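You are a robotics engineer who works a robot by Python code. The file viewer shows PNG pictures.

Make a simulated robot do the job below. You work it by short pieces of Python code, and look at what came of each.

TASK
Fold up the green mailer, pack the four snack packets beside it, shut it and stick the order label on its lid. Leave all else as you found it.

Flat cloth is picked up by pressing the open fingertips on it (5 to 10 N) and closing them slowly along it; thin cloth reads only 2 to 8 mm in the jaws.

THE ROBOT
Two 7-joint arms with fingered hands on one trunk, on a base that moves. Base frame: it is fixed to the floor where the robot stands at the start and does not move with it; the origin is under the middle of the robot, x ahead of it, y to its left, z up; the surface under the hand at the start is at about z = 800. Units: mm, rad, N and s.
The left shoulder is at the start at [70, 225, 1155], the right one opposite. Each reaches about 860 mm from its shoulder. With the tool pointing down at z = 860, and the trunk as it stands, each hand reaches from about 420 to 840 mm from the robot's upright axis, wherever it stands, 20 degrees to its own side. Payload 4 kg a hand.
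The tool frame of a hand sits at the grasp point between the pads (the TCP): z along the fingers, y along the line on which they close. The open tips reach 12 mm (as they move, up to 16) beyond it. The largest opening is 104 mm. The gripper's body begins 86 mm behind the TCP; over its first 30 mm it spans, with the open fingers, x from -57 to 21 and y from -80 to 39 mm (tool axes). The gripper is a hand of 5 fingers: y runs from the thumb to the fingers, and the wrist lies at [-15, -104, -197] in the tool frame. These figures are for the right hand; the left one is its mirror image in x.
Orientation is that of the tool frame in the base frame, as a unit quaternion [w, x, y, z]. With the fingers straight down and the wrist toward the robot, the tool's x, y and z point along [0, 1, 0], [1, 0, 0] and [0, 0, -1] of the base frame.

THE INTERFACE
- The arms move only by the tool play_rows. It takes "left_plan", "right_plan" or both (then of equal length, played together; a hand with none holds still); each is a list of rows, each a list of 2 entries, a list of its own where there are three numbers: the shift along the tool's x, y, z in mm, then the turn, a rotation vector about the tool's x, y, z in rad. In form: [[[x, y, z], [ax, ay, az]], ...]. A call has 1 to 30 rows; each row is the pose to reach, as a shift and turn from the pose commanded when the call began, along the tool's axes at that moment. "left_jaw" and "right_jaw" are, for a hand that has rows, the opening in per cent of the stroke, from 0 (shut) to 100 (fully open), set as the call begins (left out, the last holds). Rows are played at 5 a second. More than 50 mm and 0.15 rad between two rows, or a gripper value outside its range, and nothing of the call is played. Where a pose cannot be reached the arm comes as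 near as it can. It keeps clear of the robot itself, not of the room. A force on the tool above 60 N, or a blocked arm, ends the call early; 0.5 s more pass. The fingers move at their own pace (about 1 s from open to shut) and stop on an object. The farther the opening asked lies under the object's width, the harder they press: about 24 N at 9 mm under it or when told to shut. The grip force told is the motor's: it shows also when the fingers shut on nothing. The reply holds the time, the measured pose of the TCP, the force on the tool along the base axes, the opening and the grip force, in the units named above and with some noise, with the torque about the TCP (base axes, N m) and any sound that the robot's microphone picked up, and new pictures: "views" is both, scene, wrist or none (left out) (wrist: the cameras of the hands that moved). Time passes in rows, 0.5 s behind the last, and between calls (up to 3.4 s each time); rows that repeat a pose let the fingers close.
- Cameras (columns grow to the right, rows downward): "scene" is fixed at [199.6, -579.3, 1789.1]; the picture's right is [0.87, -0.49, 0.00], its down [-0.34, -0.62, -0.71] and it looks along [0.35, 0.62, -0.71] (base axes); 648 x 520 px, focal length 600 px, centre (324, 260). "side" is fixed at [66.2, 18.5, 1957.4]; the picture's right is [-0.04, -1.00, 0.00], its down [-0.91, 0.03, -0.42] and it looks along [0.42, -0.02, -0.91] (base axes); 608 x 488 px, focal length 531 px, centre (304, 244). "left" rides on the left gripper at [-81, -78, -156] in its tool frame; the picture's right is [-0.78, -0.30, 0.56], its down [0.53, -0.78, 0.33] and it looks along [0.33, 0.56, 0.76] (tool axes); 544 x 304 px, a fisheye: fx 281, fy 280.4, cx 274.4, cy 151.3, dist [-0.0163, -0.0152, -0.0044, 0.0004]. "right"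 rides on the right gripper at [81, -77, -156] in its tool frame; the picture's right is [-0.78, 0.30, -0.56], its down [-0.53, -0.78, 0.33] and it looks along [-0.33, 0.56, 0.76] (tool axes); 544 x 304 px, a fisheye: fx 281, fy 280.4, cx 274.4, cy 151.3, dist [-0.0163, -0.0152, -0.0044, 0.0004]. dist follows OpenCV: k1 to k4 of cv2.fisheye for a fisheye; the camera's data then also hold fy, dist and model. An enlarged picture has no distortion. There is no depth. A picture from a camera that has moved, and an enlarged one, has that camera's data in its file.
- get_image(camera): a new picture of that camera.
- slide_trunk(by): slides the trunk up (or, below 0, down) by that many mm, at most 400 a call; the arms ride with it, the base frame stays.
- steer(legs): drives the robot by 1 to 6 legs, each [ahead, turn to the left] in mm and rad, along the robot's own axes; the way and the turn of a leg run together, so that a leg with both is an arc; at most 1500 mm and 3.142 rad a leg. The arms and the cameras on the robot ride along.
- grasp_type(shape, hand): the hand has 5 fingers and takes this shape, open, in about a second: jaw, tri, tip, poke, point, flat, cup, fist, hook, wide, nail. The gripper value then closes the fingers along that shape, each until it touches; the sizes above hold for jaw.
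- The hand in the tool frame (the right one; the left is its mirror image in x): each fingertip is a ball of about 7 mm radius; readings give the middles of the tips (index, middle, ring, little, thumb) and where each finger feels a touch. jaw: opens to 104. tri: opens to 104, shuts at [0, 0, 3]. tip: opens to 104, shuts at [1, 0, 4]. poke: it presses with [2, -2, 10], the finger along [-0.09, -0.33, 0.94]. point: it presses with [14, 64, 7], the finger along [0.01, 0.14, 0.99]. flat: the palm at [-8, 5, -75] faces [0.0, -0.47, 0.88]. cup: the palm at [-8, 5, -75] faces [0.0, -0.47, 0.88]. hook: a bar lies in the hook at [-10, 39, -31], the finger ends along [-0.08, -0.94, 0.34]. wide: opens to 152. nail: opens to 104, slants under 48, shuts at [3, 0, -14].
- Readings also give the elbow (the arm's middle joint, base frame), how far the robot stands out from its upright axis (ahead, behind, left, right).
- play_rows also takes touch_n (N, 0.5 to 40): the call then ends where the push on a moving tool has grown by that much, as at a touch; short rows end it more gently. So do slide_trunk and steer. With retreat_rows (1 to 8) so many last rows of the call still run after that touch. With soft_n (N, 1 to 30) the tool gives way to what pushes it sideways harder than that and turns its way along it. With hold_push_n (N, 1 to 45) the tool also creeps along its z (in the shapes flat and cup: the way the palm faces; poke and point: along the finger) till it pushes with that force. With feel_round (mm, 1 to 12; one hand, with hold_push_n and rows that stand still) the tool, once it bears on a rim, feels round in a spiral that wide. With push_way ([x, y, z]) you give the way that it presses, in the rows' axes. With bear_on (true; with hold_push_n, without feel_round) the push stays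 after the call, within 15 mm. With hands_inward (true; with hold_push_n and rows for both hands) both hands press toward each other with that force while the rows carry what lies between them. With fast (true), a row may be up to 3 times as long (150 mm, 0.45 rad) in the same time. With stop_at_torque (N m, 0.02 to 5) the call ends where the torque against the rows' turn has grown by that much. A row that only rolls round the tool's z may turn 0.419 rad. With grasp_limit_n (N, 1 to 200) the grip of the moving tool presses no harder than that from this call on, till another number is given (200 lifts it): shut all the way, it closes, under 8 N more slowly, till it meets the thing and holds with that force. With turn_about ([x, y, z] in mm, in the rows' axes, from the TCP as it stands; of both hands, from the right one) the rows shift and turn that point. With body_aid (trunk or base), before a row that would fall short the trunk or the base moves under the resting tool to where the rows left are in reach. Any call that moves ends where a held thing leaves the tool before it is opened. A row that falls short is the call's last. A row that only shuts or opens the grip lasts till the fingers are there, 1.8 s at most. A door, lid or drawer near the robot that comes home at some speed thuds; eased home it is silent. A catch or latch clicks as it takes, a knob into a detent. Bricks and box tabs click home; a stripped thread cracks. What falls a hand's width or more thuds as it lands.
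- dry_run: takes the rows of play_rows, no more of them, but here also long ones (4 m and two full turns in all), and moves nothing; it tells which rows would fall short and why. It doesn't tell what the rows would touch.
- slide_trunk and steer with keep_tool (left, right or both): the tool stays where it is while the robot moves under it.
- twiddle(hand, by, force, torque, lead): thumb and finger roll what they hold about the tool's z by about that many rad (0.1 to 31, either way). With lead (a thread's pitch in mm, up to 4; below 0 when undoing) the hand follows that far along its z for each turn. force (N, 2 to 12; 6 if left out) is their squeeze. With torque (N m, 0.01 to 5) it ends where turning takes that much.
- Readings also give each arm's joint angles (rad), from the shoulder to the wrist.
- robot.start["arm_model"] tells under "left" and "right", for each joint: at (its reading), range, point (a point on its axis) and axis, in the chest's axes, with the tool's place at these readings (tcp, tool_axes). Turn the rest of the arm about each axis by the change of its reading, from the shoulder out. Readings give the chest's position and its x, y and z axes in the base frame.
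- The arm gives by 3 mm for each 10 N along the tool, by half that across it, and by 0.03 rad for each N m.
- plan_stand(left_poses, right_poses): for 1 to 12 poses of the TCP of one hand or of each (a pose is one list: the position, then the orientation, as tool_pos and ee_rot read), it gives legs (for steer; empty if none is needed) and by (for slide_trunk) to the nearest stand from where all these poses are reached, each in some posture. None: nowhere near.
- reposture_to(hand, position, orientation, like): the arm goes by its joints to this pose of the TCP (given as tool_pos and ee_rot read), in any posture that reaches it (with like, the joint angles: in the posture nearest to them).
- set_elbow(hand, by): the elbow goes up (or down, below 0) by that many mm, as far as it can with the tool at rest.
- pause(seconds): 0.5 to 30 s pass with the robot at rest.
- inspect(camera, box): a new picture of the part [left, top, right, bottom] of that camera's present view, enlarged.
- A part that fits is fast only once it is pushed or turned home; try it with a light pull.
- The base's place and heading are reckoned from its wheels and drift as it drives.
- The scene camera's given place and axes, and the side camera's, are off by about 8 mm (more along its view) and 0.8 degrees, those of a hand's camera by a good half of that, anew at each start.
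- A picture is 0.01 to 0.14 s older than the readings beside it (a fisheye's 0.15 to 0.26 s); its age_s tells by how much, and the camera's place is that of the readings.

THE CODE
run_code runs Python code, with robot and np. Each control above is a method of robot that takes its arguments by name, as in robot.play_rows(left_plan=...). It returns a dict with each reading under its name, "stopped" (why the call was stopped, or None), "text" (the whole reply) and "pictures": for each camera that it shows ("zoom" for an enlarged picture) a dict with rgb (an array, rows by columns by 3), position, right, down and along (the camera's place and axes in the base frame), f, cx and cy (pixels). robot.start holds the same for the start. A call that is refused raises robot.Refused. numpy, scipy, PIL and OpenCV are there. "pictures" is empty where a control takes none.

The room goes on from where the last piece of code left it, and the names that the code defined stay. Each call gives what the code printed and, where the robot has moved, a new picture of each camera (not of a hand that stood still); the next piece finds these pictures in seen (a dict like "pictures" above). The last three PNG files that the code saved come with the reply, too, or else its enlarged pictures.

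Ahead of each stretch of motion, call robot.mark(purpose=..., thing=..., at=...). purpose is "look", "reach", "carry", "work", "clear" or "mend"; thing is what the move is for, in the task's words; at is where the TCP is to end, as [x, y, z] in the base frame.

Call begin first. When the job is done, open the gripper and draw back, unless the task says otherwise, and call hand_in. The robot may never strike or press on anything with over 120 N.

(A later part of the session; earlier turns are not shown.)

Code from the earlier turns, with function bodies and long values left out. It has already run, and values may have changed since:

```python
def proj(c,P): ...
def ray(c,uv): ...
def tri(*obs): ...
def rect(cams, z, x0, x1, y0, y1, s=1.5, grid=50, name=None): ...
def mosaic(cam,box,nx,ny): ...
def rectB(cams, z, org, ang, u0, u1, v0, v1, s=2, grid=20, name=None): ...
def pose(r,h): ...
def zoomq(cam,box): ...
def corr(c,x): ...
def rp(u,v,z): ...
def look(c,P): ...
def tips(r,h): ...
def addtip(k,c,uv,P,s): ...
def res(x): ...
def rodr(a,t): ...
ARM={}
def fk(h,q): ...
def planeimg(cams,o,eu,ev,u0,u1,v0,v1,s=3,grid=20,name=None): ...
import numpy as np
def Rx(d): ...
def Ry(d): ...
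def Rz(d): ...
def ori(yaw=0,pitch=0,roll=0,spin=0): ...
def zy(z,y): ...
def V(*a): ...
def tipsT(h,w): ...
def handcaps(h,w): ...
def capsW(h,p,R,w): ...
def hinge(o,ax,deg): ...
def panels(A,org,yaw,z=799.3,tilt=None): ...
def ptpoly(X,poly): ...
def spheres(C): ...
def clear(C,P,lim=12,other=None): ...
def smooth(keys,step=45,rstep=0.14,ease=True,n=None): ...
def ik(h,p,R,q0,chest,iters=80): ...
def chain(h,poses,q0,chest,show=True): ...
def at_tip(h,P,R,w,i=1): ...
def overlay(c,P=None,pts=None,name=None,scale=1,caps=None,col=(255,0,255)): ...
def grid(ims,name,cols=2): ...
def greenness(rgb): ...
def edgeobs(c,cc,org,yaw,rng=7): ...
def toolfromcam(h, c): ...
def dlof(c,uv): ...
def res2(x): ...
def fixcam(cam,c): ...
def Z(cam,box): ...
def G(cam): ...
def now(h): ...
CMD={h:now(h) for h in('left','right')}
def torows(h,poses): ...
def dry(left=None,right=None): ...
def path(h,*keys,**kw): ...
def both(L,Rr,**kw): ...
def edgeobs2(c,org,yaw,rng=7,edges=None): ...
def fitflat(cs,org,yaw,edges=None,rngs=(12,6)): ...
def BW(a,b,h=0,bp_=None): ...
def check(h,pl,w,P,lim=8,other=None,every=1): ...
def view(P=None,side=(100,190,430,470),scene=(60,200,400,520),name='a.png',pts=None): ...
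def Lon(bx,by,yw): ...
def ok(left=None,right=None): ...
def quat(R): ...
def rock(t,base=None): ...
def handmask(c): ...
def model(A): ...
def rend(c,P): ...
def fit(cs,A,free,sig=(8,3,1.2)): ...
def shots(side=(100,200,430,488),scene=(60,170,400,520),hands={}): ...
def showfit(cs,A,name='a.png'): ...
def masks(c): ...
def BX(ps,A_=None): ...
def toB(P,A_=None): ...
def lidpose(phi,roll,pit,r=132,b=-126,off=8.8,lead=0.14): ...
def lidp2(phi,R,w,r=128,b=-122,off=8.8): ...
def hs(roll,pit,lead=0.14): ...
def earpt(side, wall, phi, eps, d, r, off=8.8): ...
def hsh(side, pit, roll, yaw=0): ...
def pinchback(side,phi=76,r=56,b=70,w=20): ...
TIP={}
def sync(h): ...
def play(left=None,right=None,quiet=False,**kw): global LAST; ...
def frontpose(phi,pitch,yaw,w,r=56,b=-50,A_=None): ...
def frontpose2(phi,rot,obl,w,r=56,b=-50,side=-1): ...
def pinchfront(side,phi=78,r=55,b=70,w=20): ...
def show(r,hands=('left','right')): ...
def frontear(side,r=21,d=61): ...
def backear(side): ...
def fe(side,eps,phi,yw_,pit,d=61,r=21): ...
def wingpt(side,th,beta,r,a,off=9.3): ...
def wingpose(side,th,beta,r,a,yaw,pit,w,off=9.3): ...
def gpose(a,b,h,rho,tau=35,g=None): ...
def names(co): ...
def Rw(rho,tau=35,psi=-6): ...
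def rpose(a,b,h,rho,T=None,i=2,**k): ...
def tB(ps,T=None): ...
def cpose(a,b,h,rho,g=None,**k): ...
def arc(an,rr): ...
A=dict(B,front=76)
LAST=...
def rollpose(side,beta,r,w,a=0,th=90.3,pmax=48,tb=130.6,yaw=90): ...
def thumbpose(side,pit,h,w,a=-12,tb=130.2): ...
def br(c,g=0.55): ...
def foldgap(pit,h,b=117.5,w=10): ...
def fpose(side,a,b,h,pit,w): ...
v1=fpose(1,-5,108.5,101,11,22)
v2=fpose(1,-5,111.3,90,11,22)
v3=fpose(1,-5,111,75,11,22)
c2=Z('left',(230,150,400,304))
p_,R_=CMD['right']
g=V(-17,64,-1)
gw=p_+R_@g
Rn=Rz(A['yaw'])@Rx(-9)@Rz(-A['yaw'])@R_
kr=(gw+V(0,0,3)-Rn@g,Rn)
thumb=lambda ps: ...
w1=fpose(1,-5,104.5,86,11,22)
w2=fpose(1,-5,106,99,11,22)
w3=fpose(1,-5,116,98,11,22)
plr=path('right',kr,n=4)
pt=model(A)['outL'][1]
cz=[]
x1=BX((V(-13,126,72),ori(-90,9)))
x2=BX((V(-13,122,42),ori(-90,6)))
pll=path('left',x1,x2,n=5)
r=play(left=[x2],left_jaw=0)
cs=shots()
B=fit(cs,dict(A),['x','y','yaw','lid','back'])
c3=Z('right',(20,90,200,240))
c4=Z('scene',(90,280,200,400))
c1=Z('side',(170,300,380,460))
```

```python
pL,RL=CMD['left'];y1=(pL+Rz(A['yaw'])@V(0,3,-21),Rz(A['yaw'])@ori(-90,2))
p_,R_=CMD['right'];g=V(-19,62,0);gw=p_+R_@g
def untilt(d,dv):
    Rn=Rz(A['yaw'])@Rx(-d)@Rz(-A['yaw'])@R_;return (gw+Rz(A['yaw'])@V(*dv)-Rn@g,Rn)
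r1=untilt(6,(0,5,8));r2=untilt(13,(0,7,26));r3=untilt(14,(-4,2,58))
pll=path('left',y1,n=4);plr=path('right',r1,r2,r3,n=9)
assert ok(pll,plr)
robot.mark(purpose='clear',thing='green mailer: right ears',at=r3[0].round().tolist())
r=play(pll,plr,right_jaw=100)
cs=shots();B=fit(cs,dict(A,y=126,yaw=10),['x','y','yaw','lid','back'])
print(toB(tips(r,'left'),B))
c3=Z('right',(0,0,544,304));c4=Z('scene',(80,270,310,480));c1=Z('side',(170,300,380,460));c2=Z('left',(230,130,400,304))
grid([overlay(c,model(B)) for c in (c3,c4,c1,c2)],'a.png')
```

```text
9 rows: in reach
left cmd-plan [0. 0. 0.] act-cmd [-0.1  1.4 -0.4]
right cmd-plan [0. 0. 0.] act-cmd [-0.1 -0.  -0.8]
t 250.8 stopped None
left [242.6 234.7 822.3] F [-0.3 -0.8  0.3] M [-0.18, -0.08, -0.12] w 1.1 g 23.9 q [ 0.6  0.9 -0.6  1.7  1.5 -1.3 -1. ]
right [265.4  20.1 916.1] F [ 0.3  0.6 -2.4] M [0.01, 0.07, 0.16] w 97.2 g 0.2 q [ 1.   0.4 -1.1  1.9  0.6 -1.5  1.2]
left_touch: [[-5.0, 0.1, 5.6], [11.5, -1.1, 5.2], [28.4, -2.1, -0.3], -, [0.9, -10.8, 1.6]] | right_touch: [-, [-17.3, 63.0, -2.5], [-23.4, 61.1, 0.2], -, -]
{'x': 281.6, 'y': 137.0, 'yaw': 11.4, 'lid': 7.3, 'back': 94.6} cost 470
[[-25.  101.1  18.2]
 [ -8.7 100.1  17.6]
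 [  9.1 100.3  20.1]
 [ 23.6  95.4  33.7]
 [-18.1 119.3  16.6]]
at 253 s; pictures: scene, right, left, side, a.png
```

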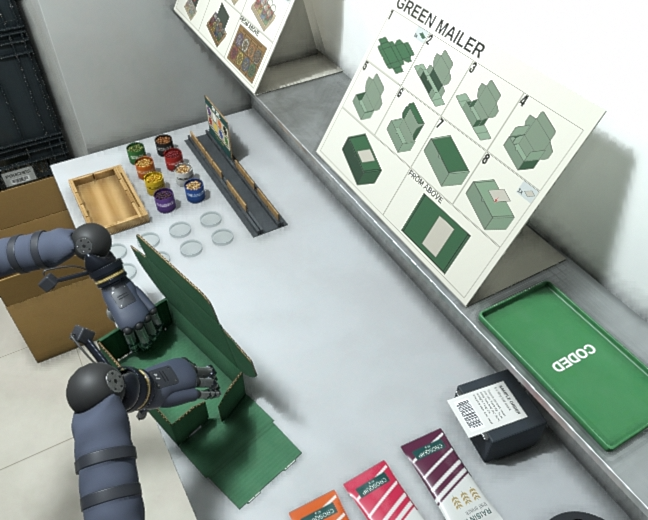

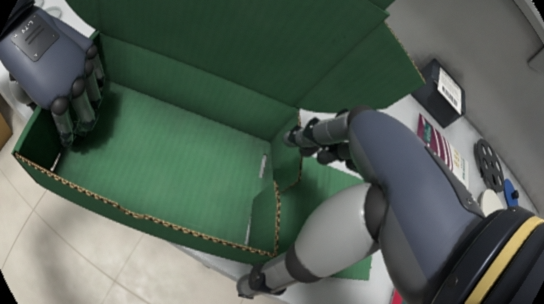

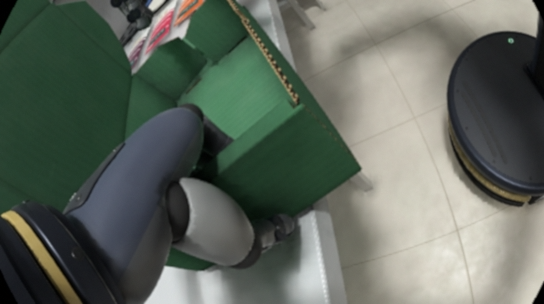

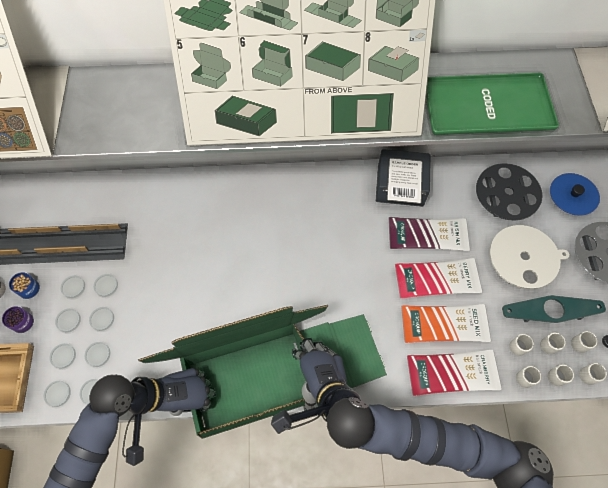

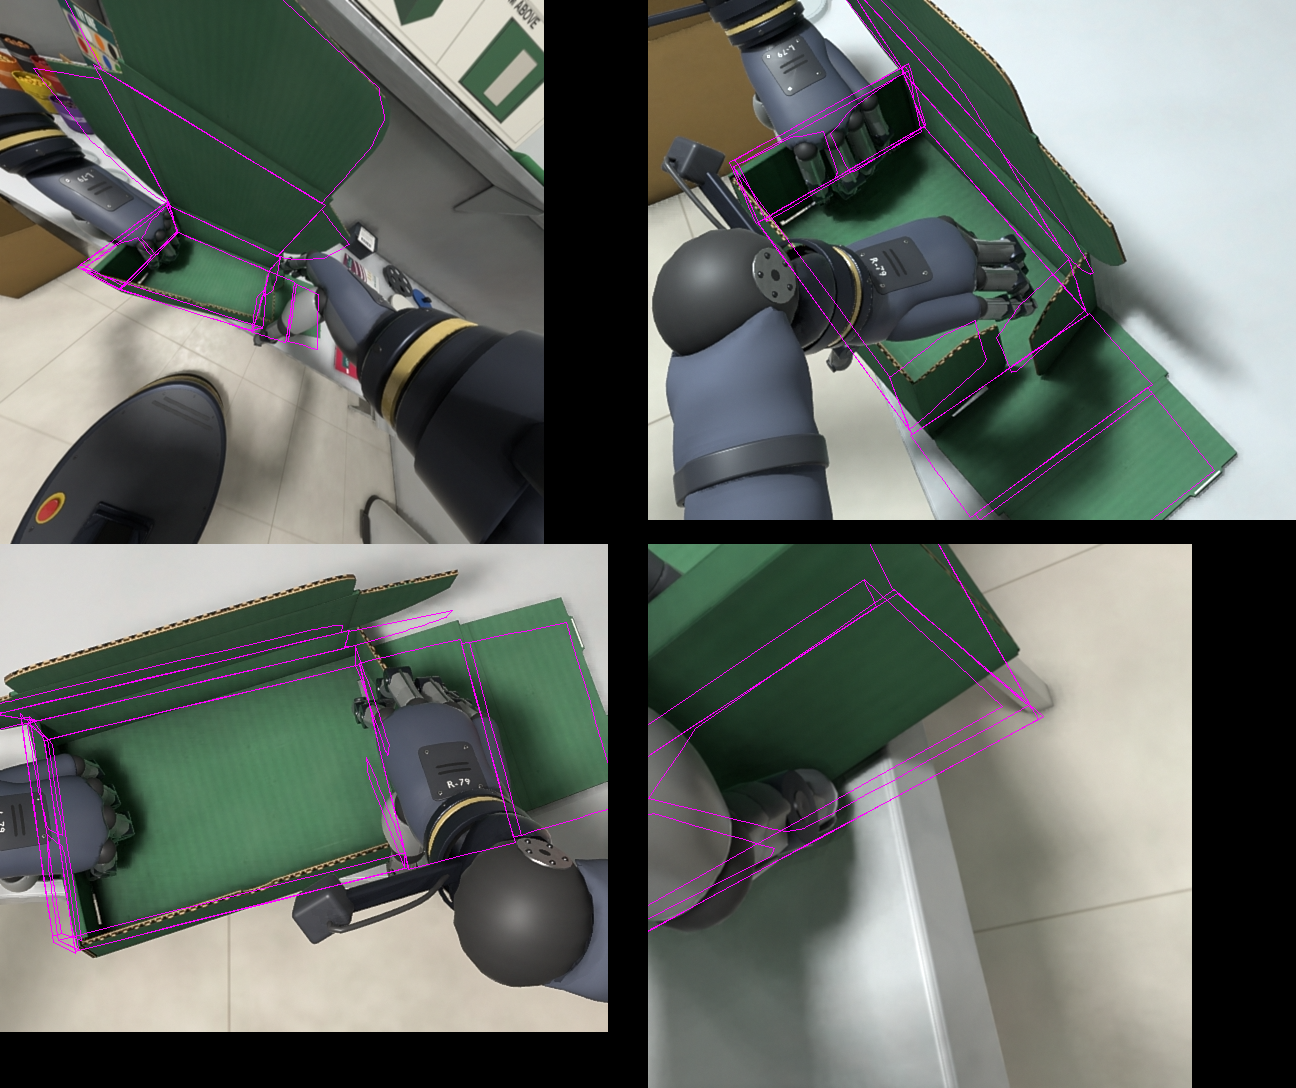

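```python
def model(A):
    P=panels(A,(A['x'],A['y']),A['yaw'],tilt=(222.5,A['tilt']) if A.get('tilt') else None)
    if A.get('roll') or A.get('dz') or A.get('nod'):
        Rb=Rz(A['yaw']);o=V(A['x'],A['y'],801.7)+Rb@V(0,121,0);M=Rb@Rx(-A.get('roll',0))@Ry(A.get('nod',0))@Rb.T
        P={k:(v-o)@M.T+o+V(0,0,A.get('dz',0)) for k,v in P.items()}
    return P
cs=shots();B=fit(cs,dict(A,x=290,y=128,yaw=14,roll=2,dz=0.1,back=88,front=88,lid=11),['x','y','yaw','lid','back','roll','dz'])
c3=Z('right',(0,60,400,304));c4=Z('scene',(80,270,310,510));c1=Z('side',(150,290,400,460));c2=Z('left',(230,100,400,304))
grid([overlay(c,model(B)) for c in (c3,c4,c1,c2)],'a.png')
keep=CMD['right'];sync('right');print(TIP['right']);CMD['right']=keep
```

```text
{'x': 287.1, 'y': 132.0, 'yaw': 14.8, 'lid': 9.8, 'back': 90.7, 'roll': -1.9, 'dz': 6.2} cost 313
[[  5.8  56.6   3.3]
 [-11.   58.6   3.8]
 [-27.   58.7   1.4]
 [-42.7  55.8 -19.4]
 [ -0.3 -59.9   0.4]]
at 260 s; pictures: scene, side, a.png
```

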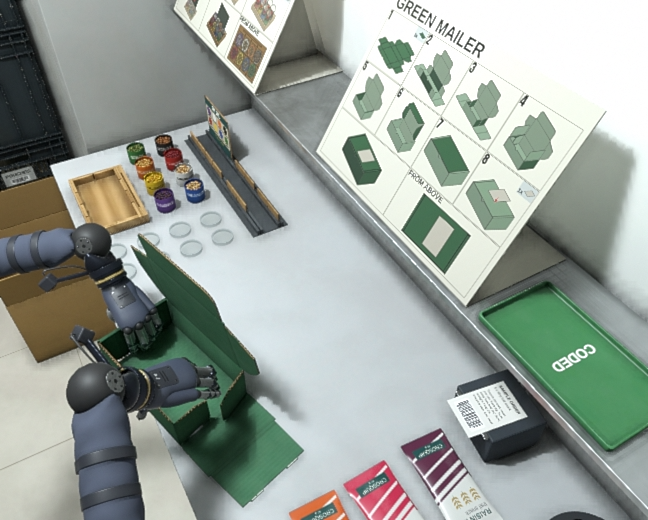

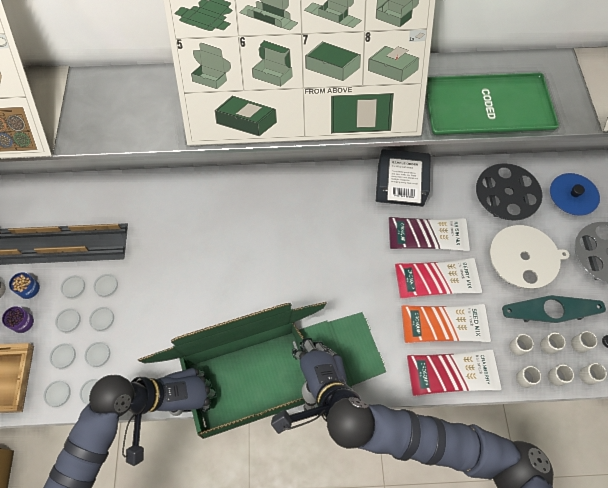

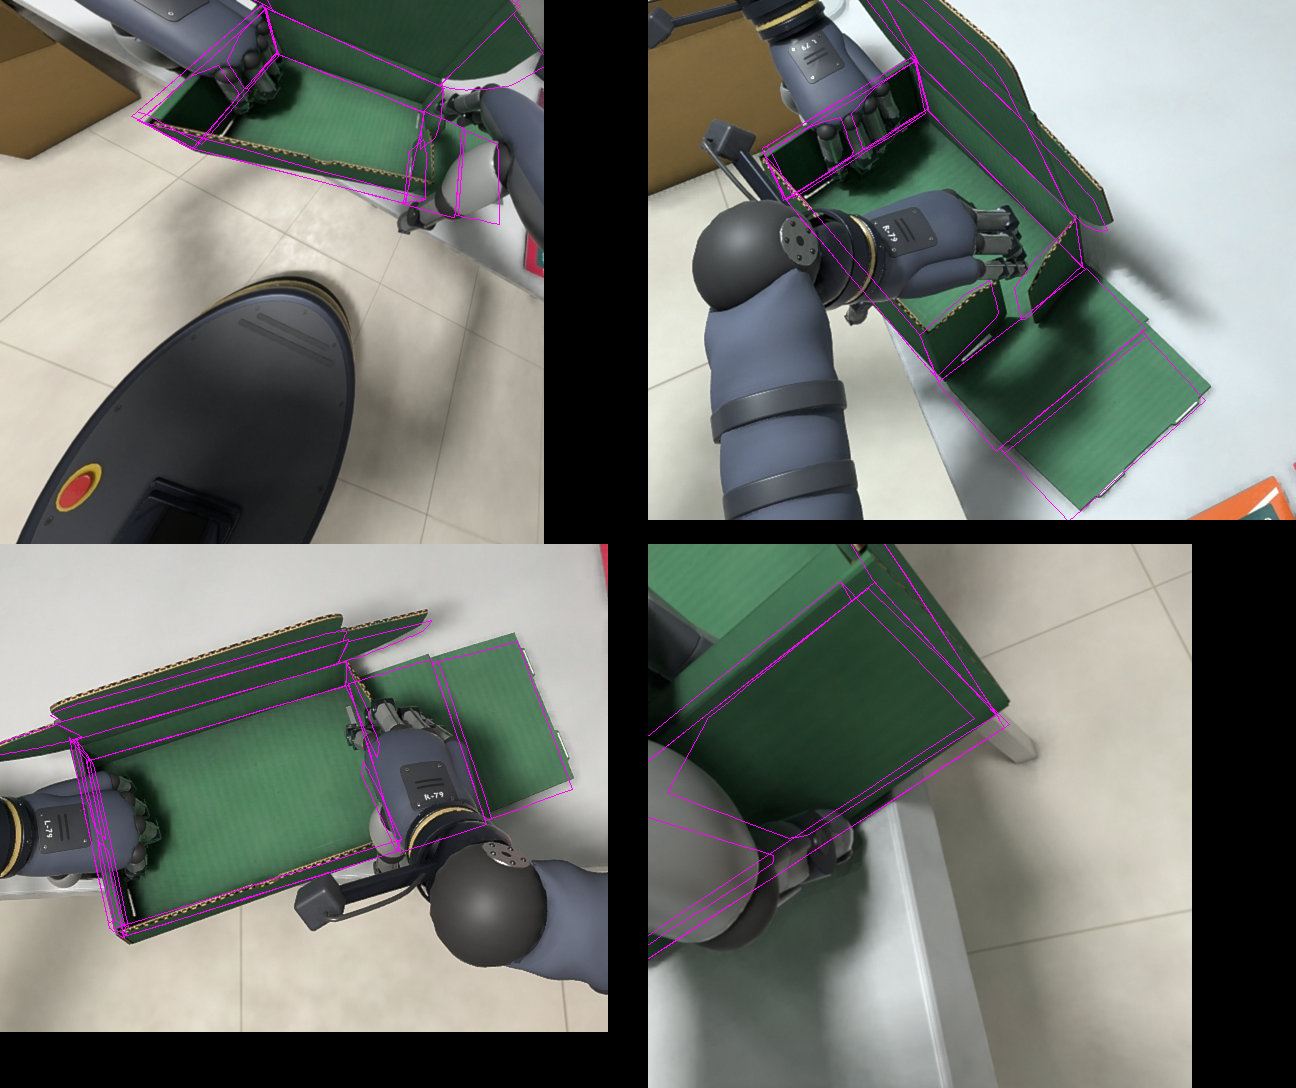

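```python
B=fit(cs,dict(B,yaw=16,roll=0.1,nod=2,dz=4),['x','y','yaw','roll','nod','dz','lid'])
cur=dict(B);tgt=dict(A,x=293.5,y=135,yaw=-13.4,roll=0,dz=0,nod=0,back=88,front=88,lid=12,efR=95,ebR=82)
pL,RL=CMD['left'];print(toB(pL,cur))
def carry(ps,c,t,f=1,dz=0):
    yaw=c['yaw']+(t['yaw']-c['yaw'])*f;loc=toB(ps[0],c);Rr=Rz(yaw-c['yaw'])
    pe=BX((loc,np.eye(3)),t)[0];return (ps[0]+(pe-ps[0])*f+V(0,0,dz),Rr@ps[1])
l1=carry(CMD['left'],cur,tgt,0.5,1);l2=carry(CMD['left'],cur,tgt,1,-2)
l3=(l2[0]+V(0,0,-10),Rz(tgt['yaw']-4.5)@ori(-90,6));print(l2[0],l3[0])
A0=dict(A);A.update(tgt)
w0=wingpose(-1,0,0,54,-46,72,72,70);wpre=(w0[0]+V(0,0,-21),w0[1]);wsb=(w0[0]+V(-55,-25,-24),w0[1]);print(w0[0],wsb[0])
A.update(A0)
ra=(V(215,-30,935),Rz(8)@ori(15,12,0));rb=(V(150,-110,860),ori(40,45));
plr=path('right',ra,rb,wsb);print(len(plr))
pll=[CMD['left']]*3+path('left',l1,l2,l3,n=12)
Ps=[model(dict(cur,**{k:cur[k]+(tgt[k]-cur[k])*np.clip((i-3)/10,0,1) for k in('x','y','yaw')})) for i in range(len(plr))]
check('right',plr,100,Ps,25)
ok(pll,plr)
q=V(*LAST['right_joint angles']);ch=V(*LAST['chest position'])
A.update(tgt);wk=[(str(k),wingpose(-1,k[0],0,54,k[1],k[2],k[3],70)) for k in((0,-46,72,72),(15,-46,74,70),(32,-44,76,68),(50,-34,80,64),(70,-15,86,60),(88,0,90,56))]+[('roll',BX((V(-12,-109,66),ori(90,27)))),('end',BX((V(-12,-117,15),ori(90,0))))];A.update(A0)
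q=chain('right',[(str(i),ps) for i,ps in enumerate(plr)][::3]+wk,q,ch)
```

```text
{'x': 285.5, 'y': 131.4, 'yaw': 15.0, 'roll': -1.3, 'nod': 2.7, 'dz': 4.7, 'lid': 12.8} cost 304
[-14.9 109.5  21. ]
[304.3 245.  820.7] [304.3 245.  810.7]
[ 170.2 -116.3  751.5] [ 115.2 -141.3  727.5]
15
12 [ 122. -136.  768.] ['inR:r3 15']
13 [ 118. -139.  747.] ['inR:r3 7']
14 [ 115. -141.  728.] ['inR:r3 19']
15 rows: in reach
0          err    0 0.00 margin j4 0.51 q [ 1.3  0.5 -1.5  2.   0.7 -1.3  1.4] elb [ 108. -364. 1084.] wr [ 149.  -57. 1108.]
3          err    0 0.00 margin j4 0.27 q [ 1.3  0.6 -1.5  2.2  0.6 -1.4  1.3] elb [  85. -403. 1081.] wr [  97.  -93. 1108.]
6          err    0 0.00 margin j4 0.04 q [ 0.6  1.  -1.1  2.5  0.  -0.9  1.1] elb [ -61. -488.  994.] wr [  27. -192. 1027.]
9          err    0 0.00 margin j4 0.32 q [-0.4  0.8 -0.3  2.2 -0.8  0.1  1.3] elb [-258. -457.  928.] wr [  -6. -281.  885.]
12         err    0 0.00 margin j1 0.79 q [-0.4  0.6 -0.3  1.7 -0.4  0.8  0.8] elb [-265. -408.  890.] wr [   3. -325.  756.]
(0, -46, 72, 72) err    0 0.00 margin j6 0.98 q [-0.1  0.6 -0.5  1.4 -0.2  1.   0.7] elb [-184. -400.  872.] wr [  68. -312.  713.]
(15, -46, 74, 70) err    0 0.00 margin j4 0.94 q [-0.   0.7 -0.6  1.6 -0.1  0.9  0.7] elb [-175. -437.  899.] wr [  75. -316.  759.]
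(32, -44, 76, 68) err    0 0.00 margin j4 0.80 q [ 0.   0.8 -0.7  1.7 -0.   0.8  0.7] elb [-159. -460.  921.] wr [  86. -310.  806.]
(50, -34, 80, 64) err    0 0.00 margin j4 0.71 q [ 0.2  0.9 -0.8  1.8 -0.1  0.6  0.9] elb [-124. -474.  943.] wr [ 116. -297.  858.]
(70, -15, 86, 60) err    0 0.00 margin j4 0.74 q [ 0.5  0.9 -1.   1.8 -0.2  0.6  1.1] elb [ -66. -469.  962.] wr [ 167. -272.  903.]
(88, 0, 90, 56) err    0 0.00 margin j4 0.81 q [ 0.7  0.8 -1.1  1.7 -0.3  0.6  1.3] elb [ -16. -449.  978.] wr [ 208. -239.  932.]
roll       err    0 0.00 margin j3 0.62 q [ 1.5  0.6 -1.9  1.7 -0.4  0.2  1.8] elb [  95. -400. 1121.] wr [ 229. -149.  996.]
end        err    0 0.00 margin j3 0.09 q [ 1.9  0.2 -2.5  1.6 -0.3  0.2  2.1] elb [ 133. -269. 1234.] wr [ 245.  -81. 1014.]
at 262 s; pictures: scene, side
```

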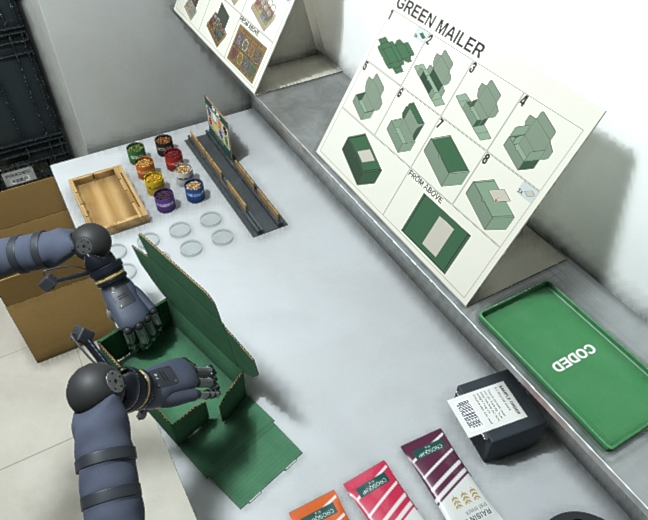

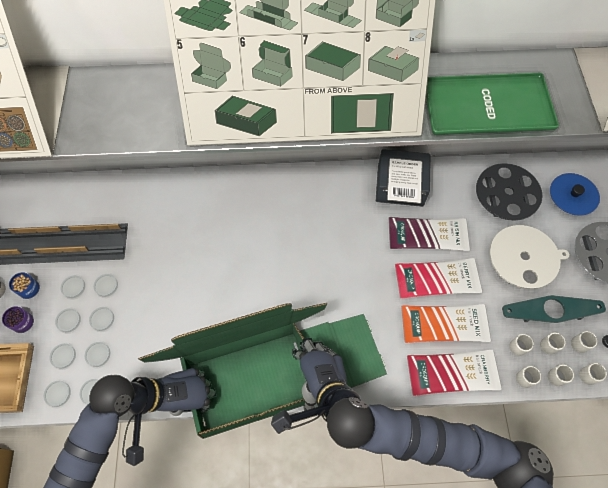

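```python
print(ARM['right']['rng'].round(2).tolist())
q0=V(*LAST['right_joint angles'])
ra=(V(240,-50,945),ori(40,5,0));rb=(V(190,-130,900),ori(68,25));rc=(V(135,-160,810),ori(66,55))
plr=path('right',ra,rb,rc,wsb);print(len(plr))
q=chain('right',[(str(i),ps) for i,ps in enumerate(plr)][::2]+wk,q0,ch)
ok(right=plr)
```

```text
[[-1.15, 2.97], [-0.4, 2.57], [-2.57, 2.57], [0.03, 2.51], [-2.86, 2.86], [-2.01, 2.01], [-3.0, 3.0]]
19
0          err    0 0.00 margin j4 0.55 q [ 1.3  0.5 -1.4  2.   0.8 -1.3  1.4] elb [ 108. -363. 1084.] wr [ 164.  -59. 1111.]
2          err    0 0.00 margin j4 0.51 q [ 1.3  0.6 -1.4  2.   0.8 -1.3  1.2] elb [  99. -384. 1091.] wr [ 163.  -82. 1122.]
4          err    0 0.00 margin j4 0.45 q [ 1.3  0.6 -1.4  2.1  0.9 -1.2  0.9] elb [  83. -410. 1090.] wr [ 160. -112. 1130.]
6          err    0 0.00 margin j4 0.39 q [ 1.2  0.8 -1.3  2.1  1.  -1.1  0.6] elb [  50. -446. 1075.] wr [ 154. -157. 1127.]
8          err    0 0.00 margin j4 0.34 q [ 0.9  1.  -1.1  2.2  1.2 -0.8  0.1] elb [ -27. -498. 1050.] wr [ 142. -240. 1085.]
10         err    0 0.00 margin j4 0.41 q [ 0.4  1.1 -0.6  2.1  1.7 -0.7 -0.7] elb [-105. -508. 1000.] wr [ 131. -308. 1024.]
12         err    0 0.00 margin j4 0.49 q [-0.2  0.5  0.1  2.   1.7 -1.1 -1.2] elb [-214. -390.  868.] wr [  88. -352.  930.]
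14         err    0 0.00 margin j2 0.69 q [-0.3  0.3  0.2  1.8  1.9 -1.3 -1.5] elb [-249. -324.  844.] wr [  58. -368.  837.]
16         err    0 0.00 margin j2 0.55 q [-0.3  0.1  0.3  1.6  2.  -1.4 -1.8] elb [-260. -280.  836.] wr [  31. -358.  759.]
18         err    0 0.00 margin j2 0.46 q [-0.3  0.1  0.3  1.4  2.1 -1.5 -2. ] elb [-249. -251.  830.] wr [  14. -337.  689.]
(0, -46, 72, 72) err    0 0.00 margin j2 0.44 q [-0.1  0.   0.2  1.4  2.1 -1.4 -2. ] elb [-213. -244.  825.] wr [  69. -312.  713.]
(15, -46, 74, 70) err    0 0.00 margin j2 0.48 q [-0.2  0.1  0.2  1.6  2.  -1.3 -1.8] elb [-222. -257.  827.] wr [  75. -316.  759.]
(32, -44, 76, 68) err    0 0.00 margin j2 0.52 q [-0.2  0.1  0.1  1.7  2.  -1.2 -1.7] elb [-221. -269.  828.] wr [  86. -310.  806.]
(50, -34, 80, 64) err    0 0.00 margin j2 0.60 q [-0.1  0.2  0.1  1.8  1.9 -1.1 -1.5] elb [-193. -292.  830.] wr [ 116. -297.  858.]
(70, -15, 86, 60) err    0 0.00 margin j2 0.65 q [ 0.1  0.3 -0.1  1.8  1.8 -1.1 -1.3] elb [-134. -308.  837.] wr [ 167. -272.  903.]
(88, 0, 90, 56) err    0 0.00 margin j2 0.67 q [ 0.3  0.3 -0.2  1.7  1.8 -1.1 -1.2] elb [ -83. -311.  851.] wr [ 208. -239.  932.]
roll       err    0 0.00 margin j4 0.80 q [ 0.6  0.4 -0.8  1.7  1.4 -0.9 -0.7] elb [   9. -355.  919.] wr [ 229. -149.  996.]
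end        err    0 0.00 margin j2 0.81 q [ 1.   0.4 -1.2  1.6  1.2 -1.1 -0.3] elb [  78. -341.  989.] wr [ 245.  -81. 1014.]
19 rows: in reach
at 264 s; pictures: scene, side
```

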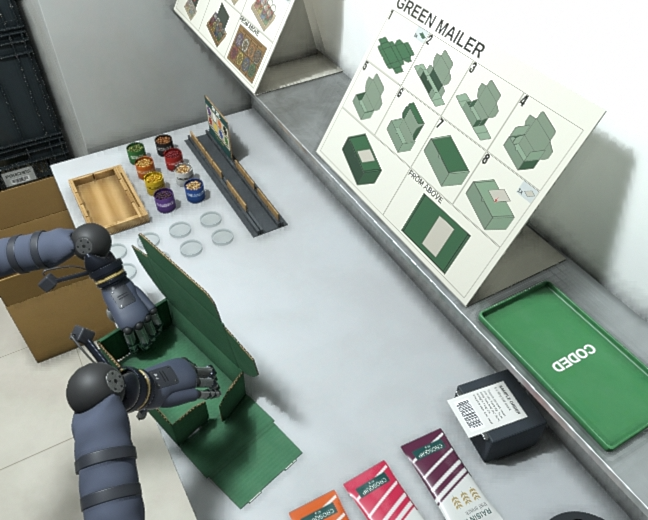

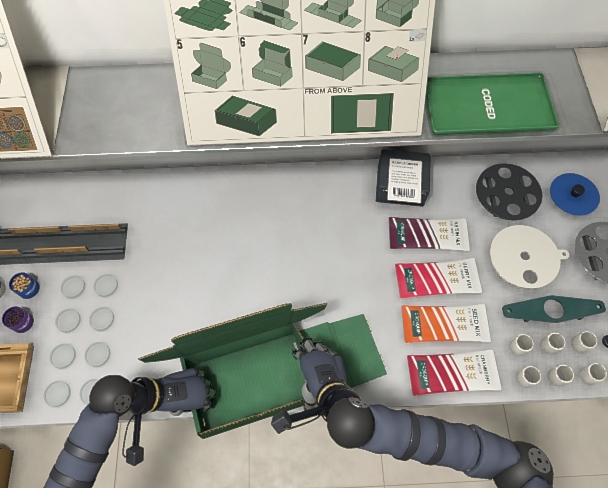

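```python
wsb=(w0[0]+V(-62,-32,-24),w0[1]);rc=(V(120,-175,810),ori(66,55))
plr=path('right',ra,rb,rc,wsb)
pll=[CMD['left']]*4+path('left',l1,l2,l3,n=12)
Ps=[model(dict(cur,**{k:cur[k]+(tgt[k]-cur[k])*np.clip((i-4)/10,0,1) for k in('x','y','yaw')})) for i in range(len(plr))]
bad=[(i,o) for i,(ps,Pm) in enumerate(zip(plr,Ps)) for o in [clear(capsW('right',*ps,90),Pm,14)] if o];print(bad)
assert not bad and ok(pll,plr)
robot.mark(purpose='carry',thing='green mailer: right wing over the table edge',at=l3[0].round().tolist())
r=play(pll,plr,right_jaw=67)
cs=shots();B=fit(cs,dict(tgt,roll=0,dz=0),['x','y','yaw','lid','back','front'])
print(toB(tips(r,'left'),B))
c3=Z('right',(100,60,400,304));c4=Z('scene',(80,250,310,510));c1=Z('side',(150,290,400,480));c2=Z('left',(230,100,400,304))
grid([overlay(c,model(B)) for c in (c3,c4,c1,c2)],'a.png')
```

```text
[]
19 rows: in reach
left cmd-plan [0. 0. 0.] act-cmd [0.5 0.1 3.7]
right cmd-plan [0. 0. 0.] act-cmd [-1.6  0.3 -1.9]
t 270.3 stopped None
left [304.8 245.1 814.4] F [-0.5  1.   5.2] M [0.0, 0.05, 0.04] w 1.2 g 24.2 q [ 0.9  0.6 -0.7  1.   1.6 -1.7 -1.6]
right [ 106.6 -148.   725.6] F [ 0.1  0.3 -0.4] M [0.01, -0.04, -0.02] w 72.3 g 0.0 q [-0.3  0.4 -0.1  1.4  2.5 -1.3 -2.3]
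left_touch: [[-6.9, 1.9, 5.9], [10.0, -1.5, 2.7], [26.7, -3.5, -1.3], -, [0.6, -9.5, 2.0]]
{'x': 300.2, 'y': 131.4, 'yaw': -9.5, 'lid': 6.3, 'back': 91.7, 'front': 91.5} cost 370
[[-21.5 108.6   9.9]
 [ -3.3 107.4   9.7]
 [ 12.5 107.6  12.9]
 [ 26.7  99.4  26.5]
 [-13.7 126.3   9.4]]
at 270 s; pictures: scene, right, left, side, a.png
```

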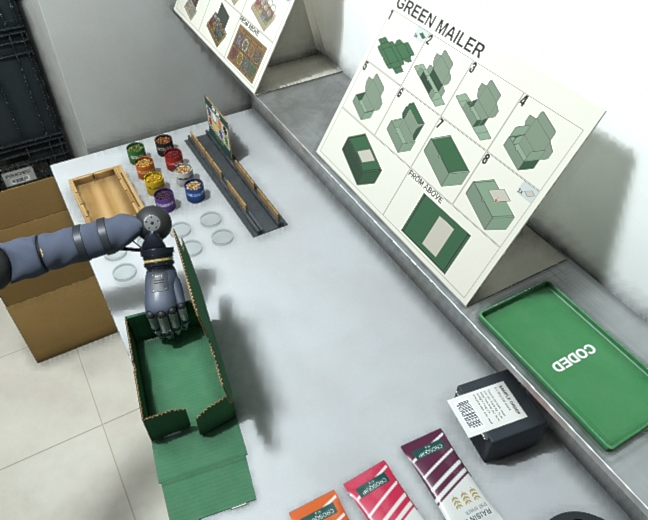

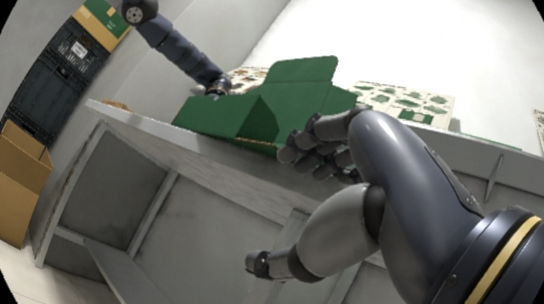

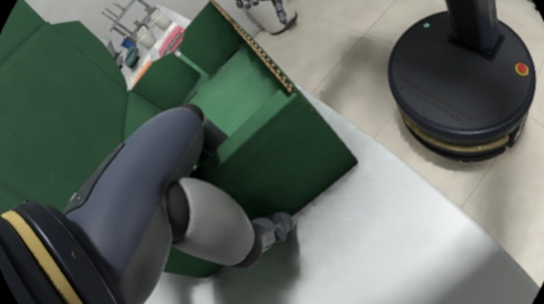

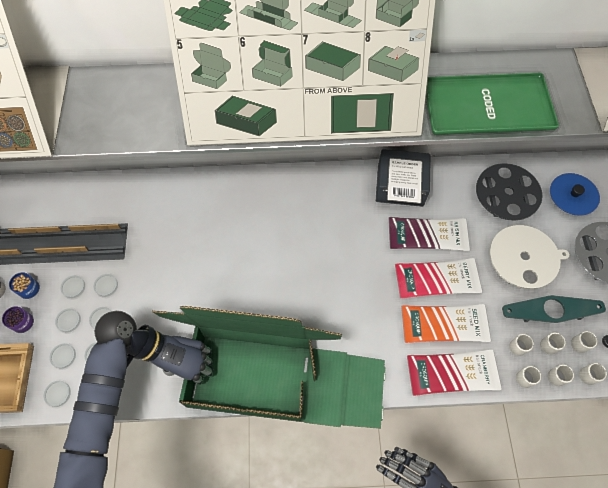

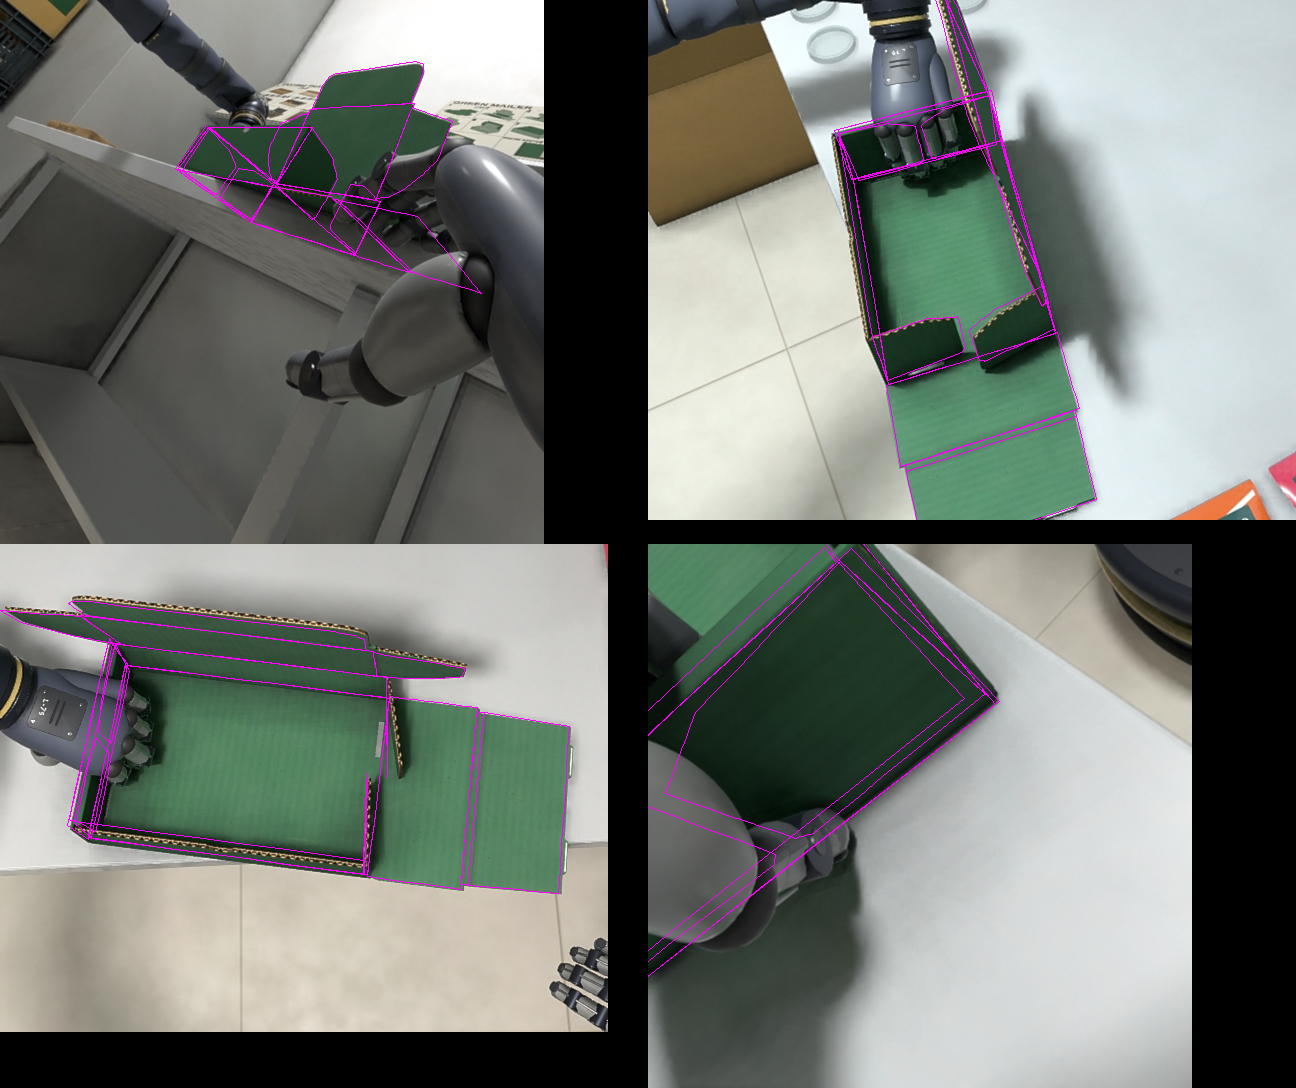

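```python
pL,RL=CMD['left'];l4=(pL+V(-7,2,2),Rz(-4)@RL)
pll=path('left',l4,n=3);assert ok(left=pll)
robot.mark(purpose='carry',thing='green mailer: right wing over the table edge',at=l4[0].round().tolist())
r=play(left=pll)
robot.mark(purpose='clear',thing='green mailer: left double wall',at=l4[0].round().tolist())
l5=(l4[0]+V(0,2,6),Rz(3)@l4[1])
r=play(left=[l5],left_jaw=26)
cs=shots();B=fit(cs,dict(B,x=290,yaw=-12),['x','y','yaw','lid','back','front'])
print(toB(tips(r,'left'),B))
c1=Z('side',(150,290,400,480));c2=Z('left',(230,100,400,304))
grid([overlay(c,model(B)) for c in (c1,c2)],'a.png')
```

```text
3 rows: in reach
left cmd-plan [0. 0. 0.] act-cmd [0.7 0.5 1.2]
t 271.2 stopped None
left [298.  247.5 813.9] F [ 0.2 -0.1  2.2] M [-0.01, 0.05, 0.09] w 1.2 g 23.7 q [ 0.9  0.6 -0.7  1.   1.6 -1.8 -1.7]
right [ 107.  -148.5  725.8] F [1.3 0.2 1.1] M [0.01, 0.01, 0.01] w 72.3 g 0.0 q [-0.3  0.4 -0.1  1.4  2.5 -1.3 -2.3]
left_touch: [[-6.7, 2.3, 4.7], [10.5, -1.2, 3.2], [25.5, -3.3, -0.7], -, [0.0, -9.2, 2.4]]
left cmd-plan [0. 0. 0.] act-cmd [-0.7  1.  -0.6]
t 271.9 stopped None
left [296.6 250.  818.1] F [ 0.   0.2 -0.7] M [-0.02, 0.01, 0.01] w 7.9 g 0.1 q [ 0.9  0.6 -0.7  1.   1.6 -1.7 -1.6]
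right [ 107.  -148.2  726. ] F [-0.2  0.7  0.4] M [-0.01, -0.05, 0.04] w 72.3 g 0.1 q [-0.3  0.4 -0.1  1.4  2.5 -1.3 -2.3]
left_touch: [-, -, -, -, [-0.3, -10.7, 3.3]]
{'x': 287.1, 'y': 136.2, 'yaw': -12.7, 'lid': 4.4, 'back': 88.6, 'front': 102.4} cost 395
[[-22.8 105.1  13. ]
 [ -6.6 104.6  12.7]
 [ 11.9 104.8  16.1]
 [ 24.6  98.8  30.1]
 [-14.5 130.1  11.2]]
at 272 s; pictures: scene, left, side, a.png
```

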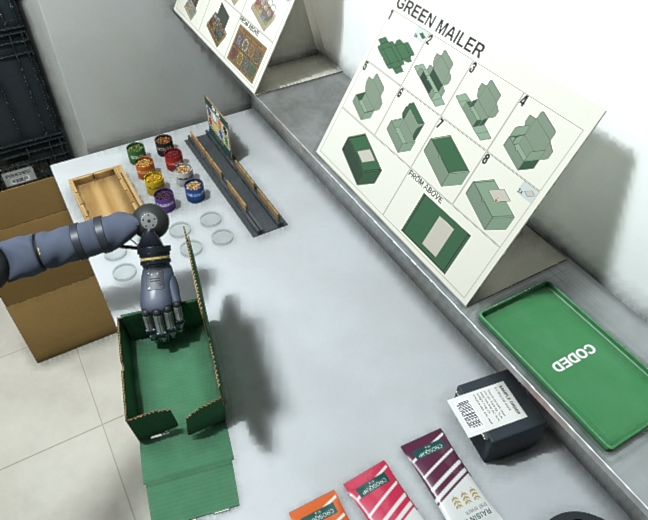

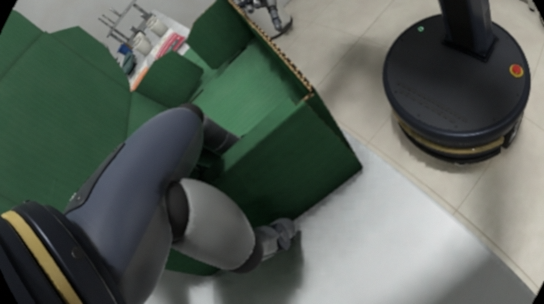

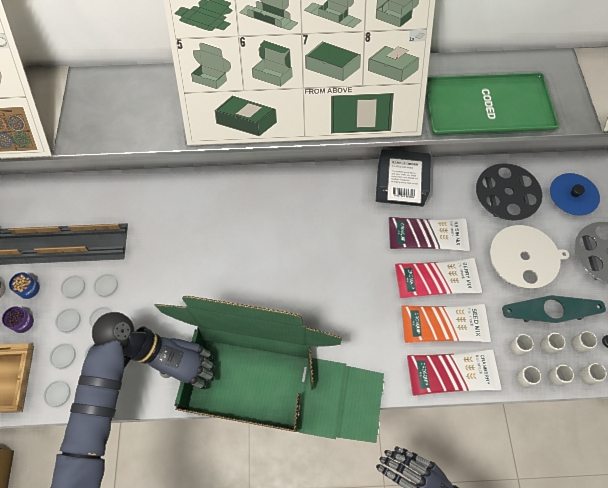

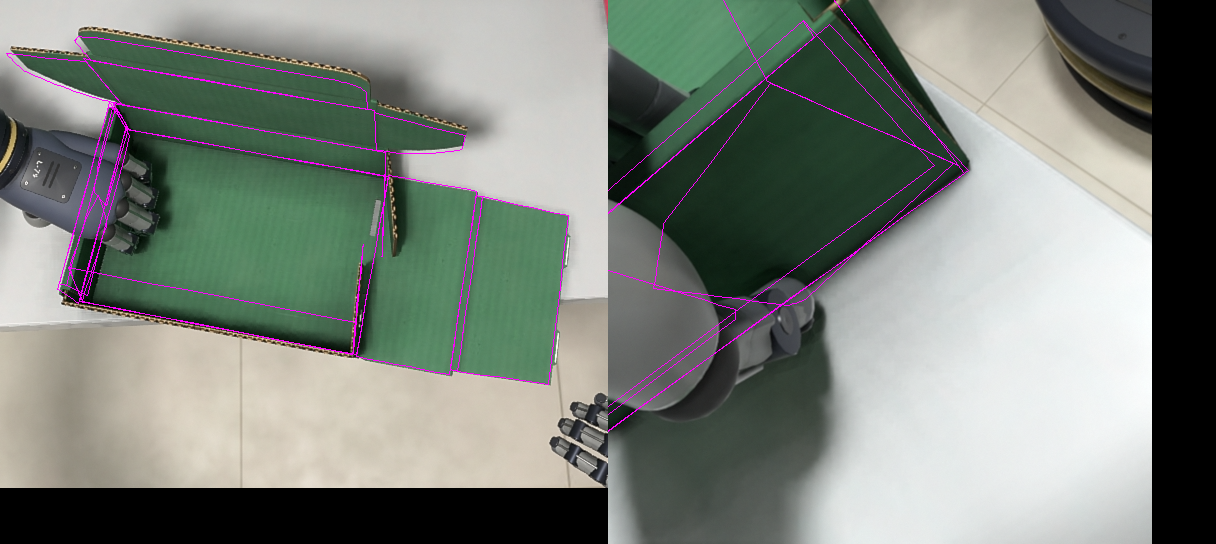

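```python
keep=CMD['left'];sync('left');print(TIP['left']);CMD['left']=keep
cs=shots();B=fit(cs,dict(B,front=82,back=85,ebR=75),['x','y','yaw','lid','back'])
B['front']=82;P=model(B)
c1=Z('side',(165,385,215,425));c2=Z('scene',(110,295,200,365));c3=Z('left',(275,70,335,130));c4=Z('side',(150,290,400,480))
grid([br(c,0.55) for c in (c1,c2,c3)]+[overlay(c4,P)],'a.png')
```

```text
[[ -5.6  18.5   4.7]
 [ 10.9  17.2   3.6]
 [ 27.9  14.9   0.3]
 [ 41.6  19.  -12.3]
 [ -0.9 -23.2   2.3]]
{'x': 289.6, 'y': 135.0, 'yaw': -13.2, 'lid': -0.7, 'back': 91.8} cost 408
at 272 s; pictures: scene, side, a.png
```

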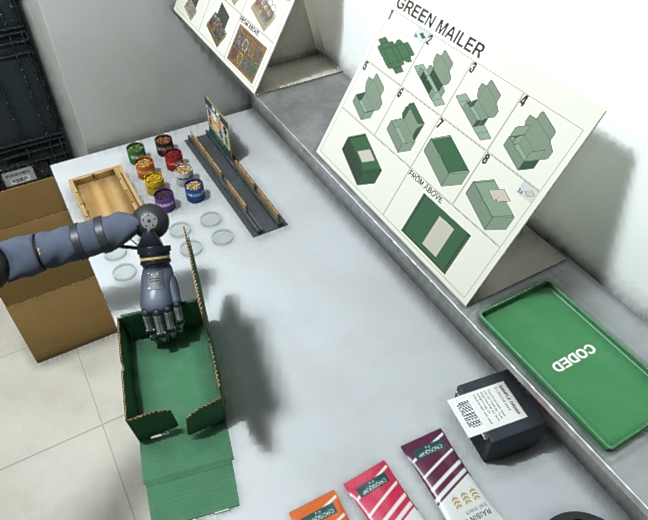

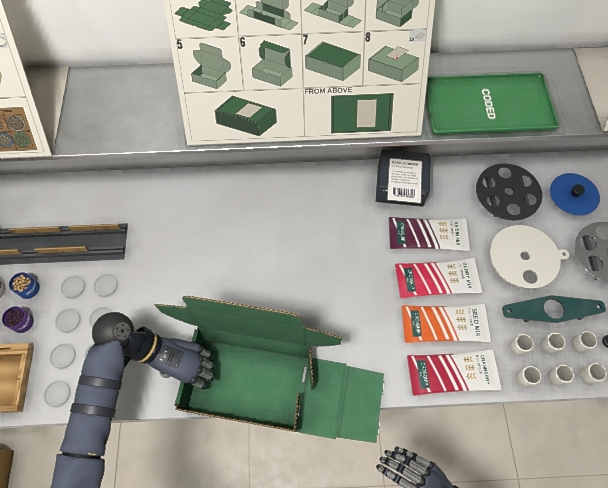

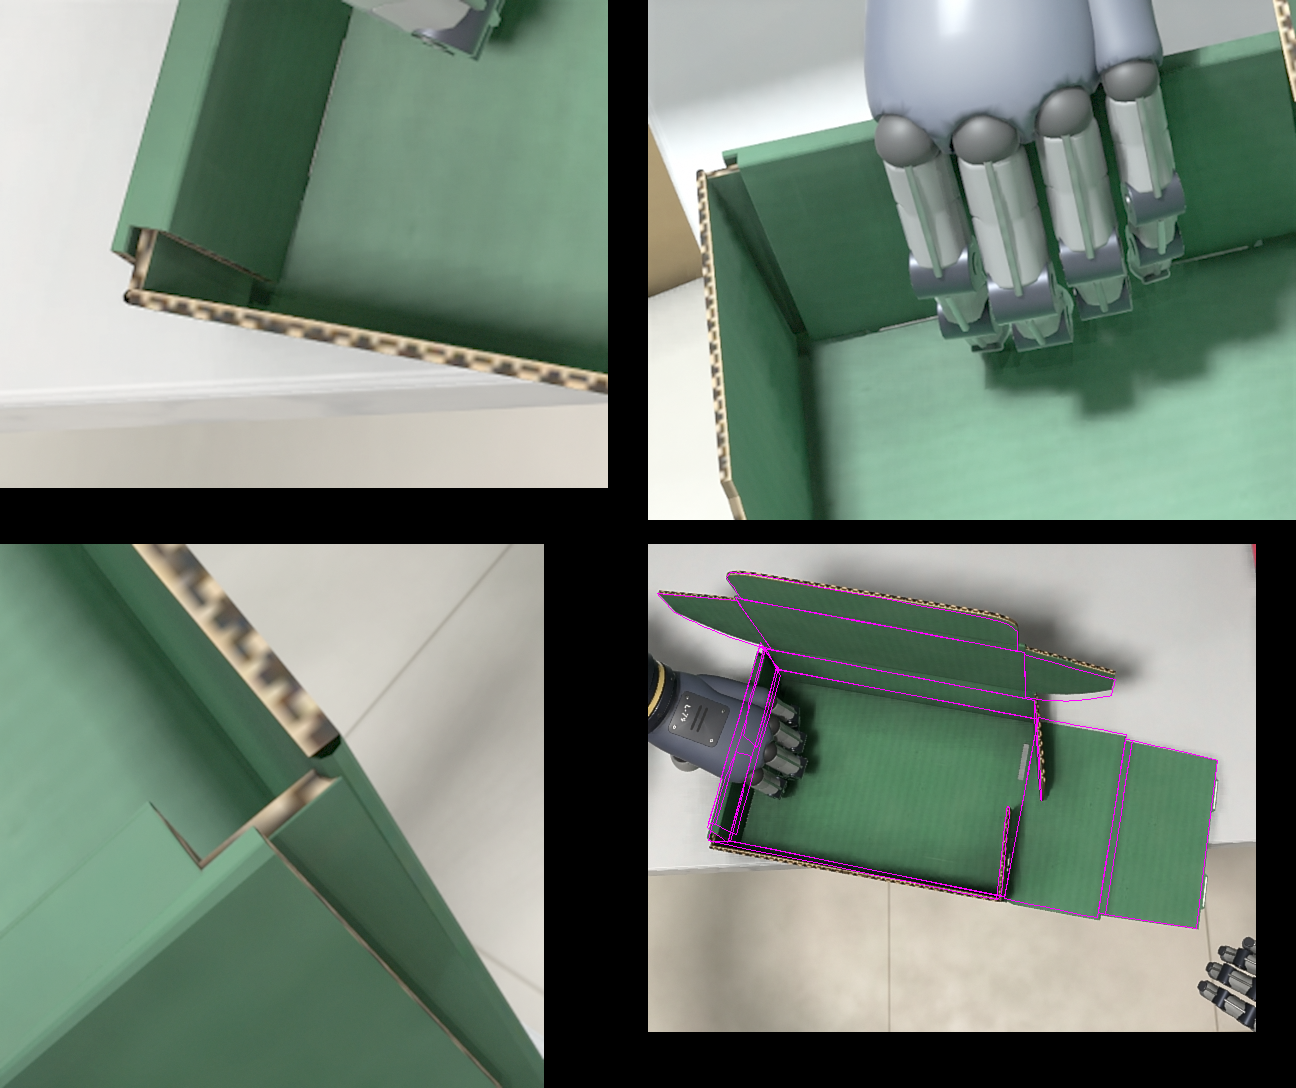

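```python
A.update(tgt);A.update(x=289.2,y=135.3,yaw=-13.2,front=82,back=83,lid=10,ebR=76,efR=97)
for n,u1_,u2_,u3_ in(('inner',(160,230),(150,257),(740-648,168)),('outer',(112,248),(268,292),(724-648,153))):
    Pq,e=tri((c1,u1_),(c3,u2_),(c2,u3_));print(n,toB(Pq),e)
    d=ray(c3,u2_);print('   left ray at a=-74/-78',toB(c3['position']+d*((-74 if n=='inner' else -78)-toB(c3['position'])[0])/((d@Rz(A['yaw']))[0])))
print(toB(CMD['left'][0]),toB(CMD['left'][0]+TIP['left']@CMD['left'][1].T))
u1=BX((V(-14,115,60),ori(-91,5)));u2=fpose(1,-4,100,100,8,27);u3=fpose(1,-4,117,98,9,27)
pll=path('left',u1,u2,u3,step=24);check('left',pll,27,model(A),6);ok(left=pll)
```

```text
inner [-79.9 110.8  80.7] [1.2 1.1 1. ]
   left ray at a=-74/-78 [-74.   71.3  48.3]
outer [-84.1 118.4  79. ] [0.7 0.7 0.6]
   left ray at a=-74/-78 [-78.   53.1  19. ]
[-18.  112.5  17. ] [[-25.5  94.2  14.3]
 [ -9.   94.   15.2]
 [  8.3  95.   18.2]
 [ 21.6  90.9  31.2]
 [-16.6 135.3  12.2]]
0 [299. 249. 831.] ['outL:t3 4']
1 [301. 250. 848.] ['outL:t3 5']
6 rows: in reach
at 272 s; pictures: scene, side
```

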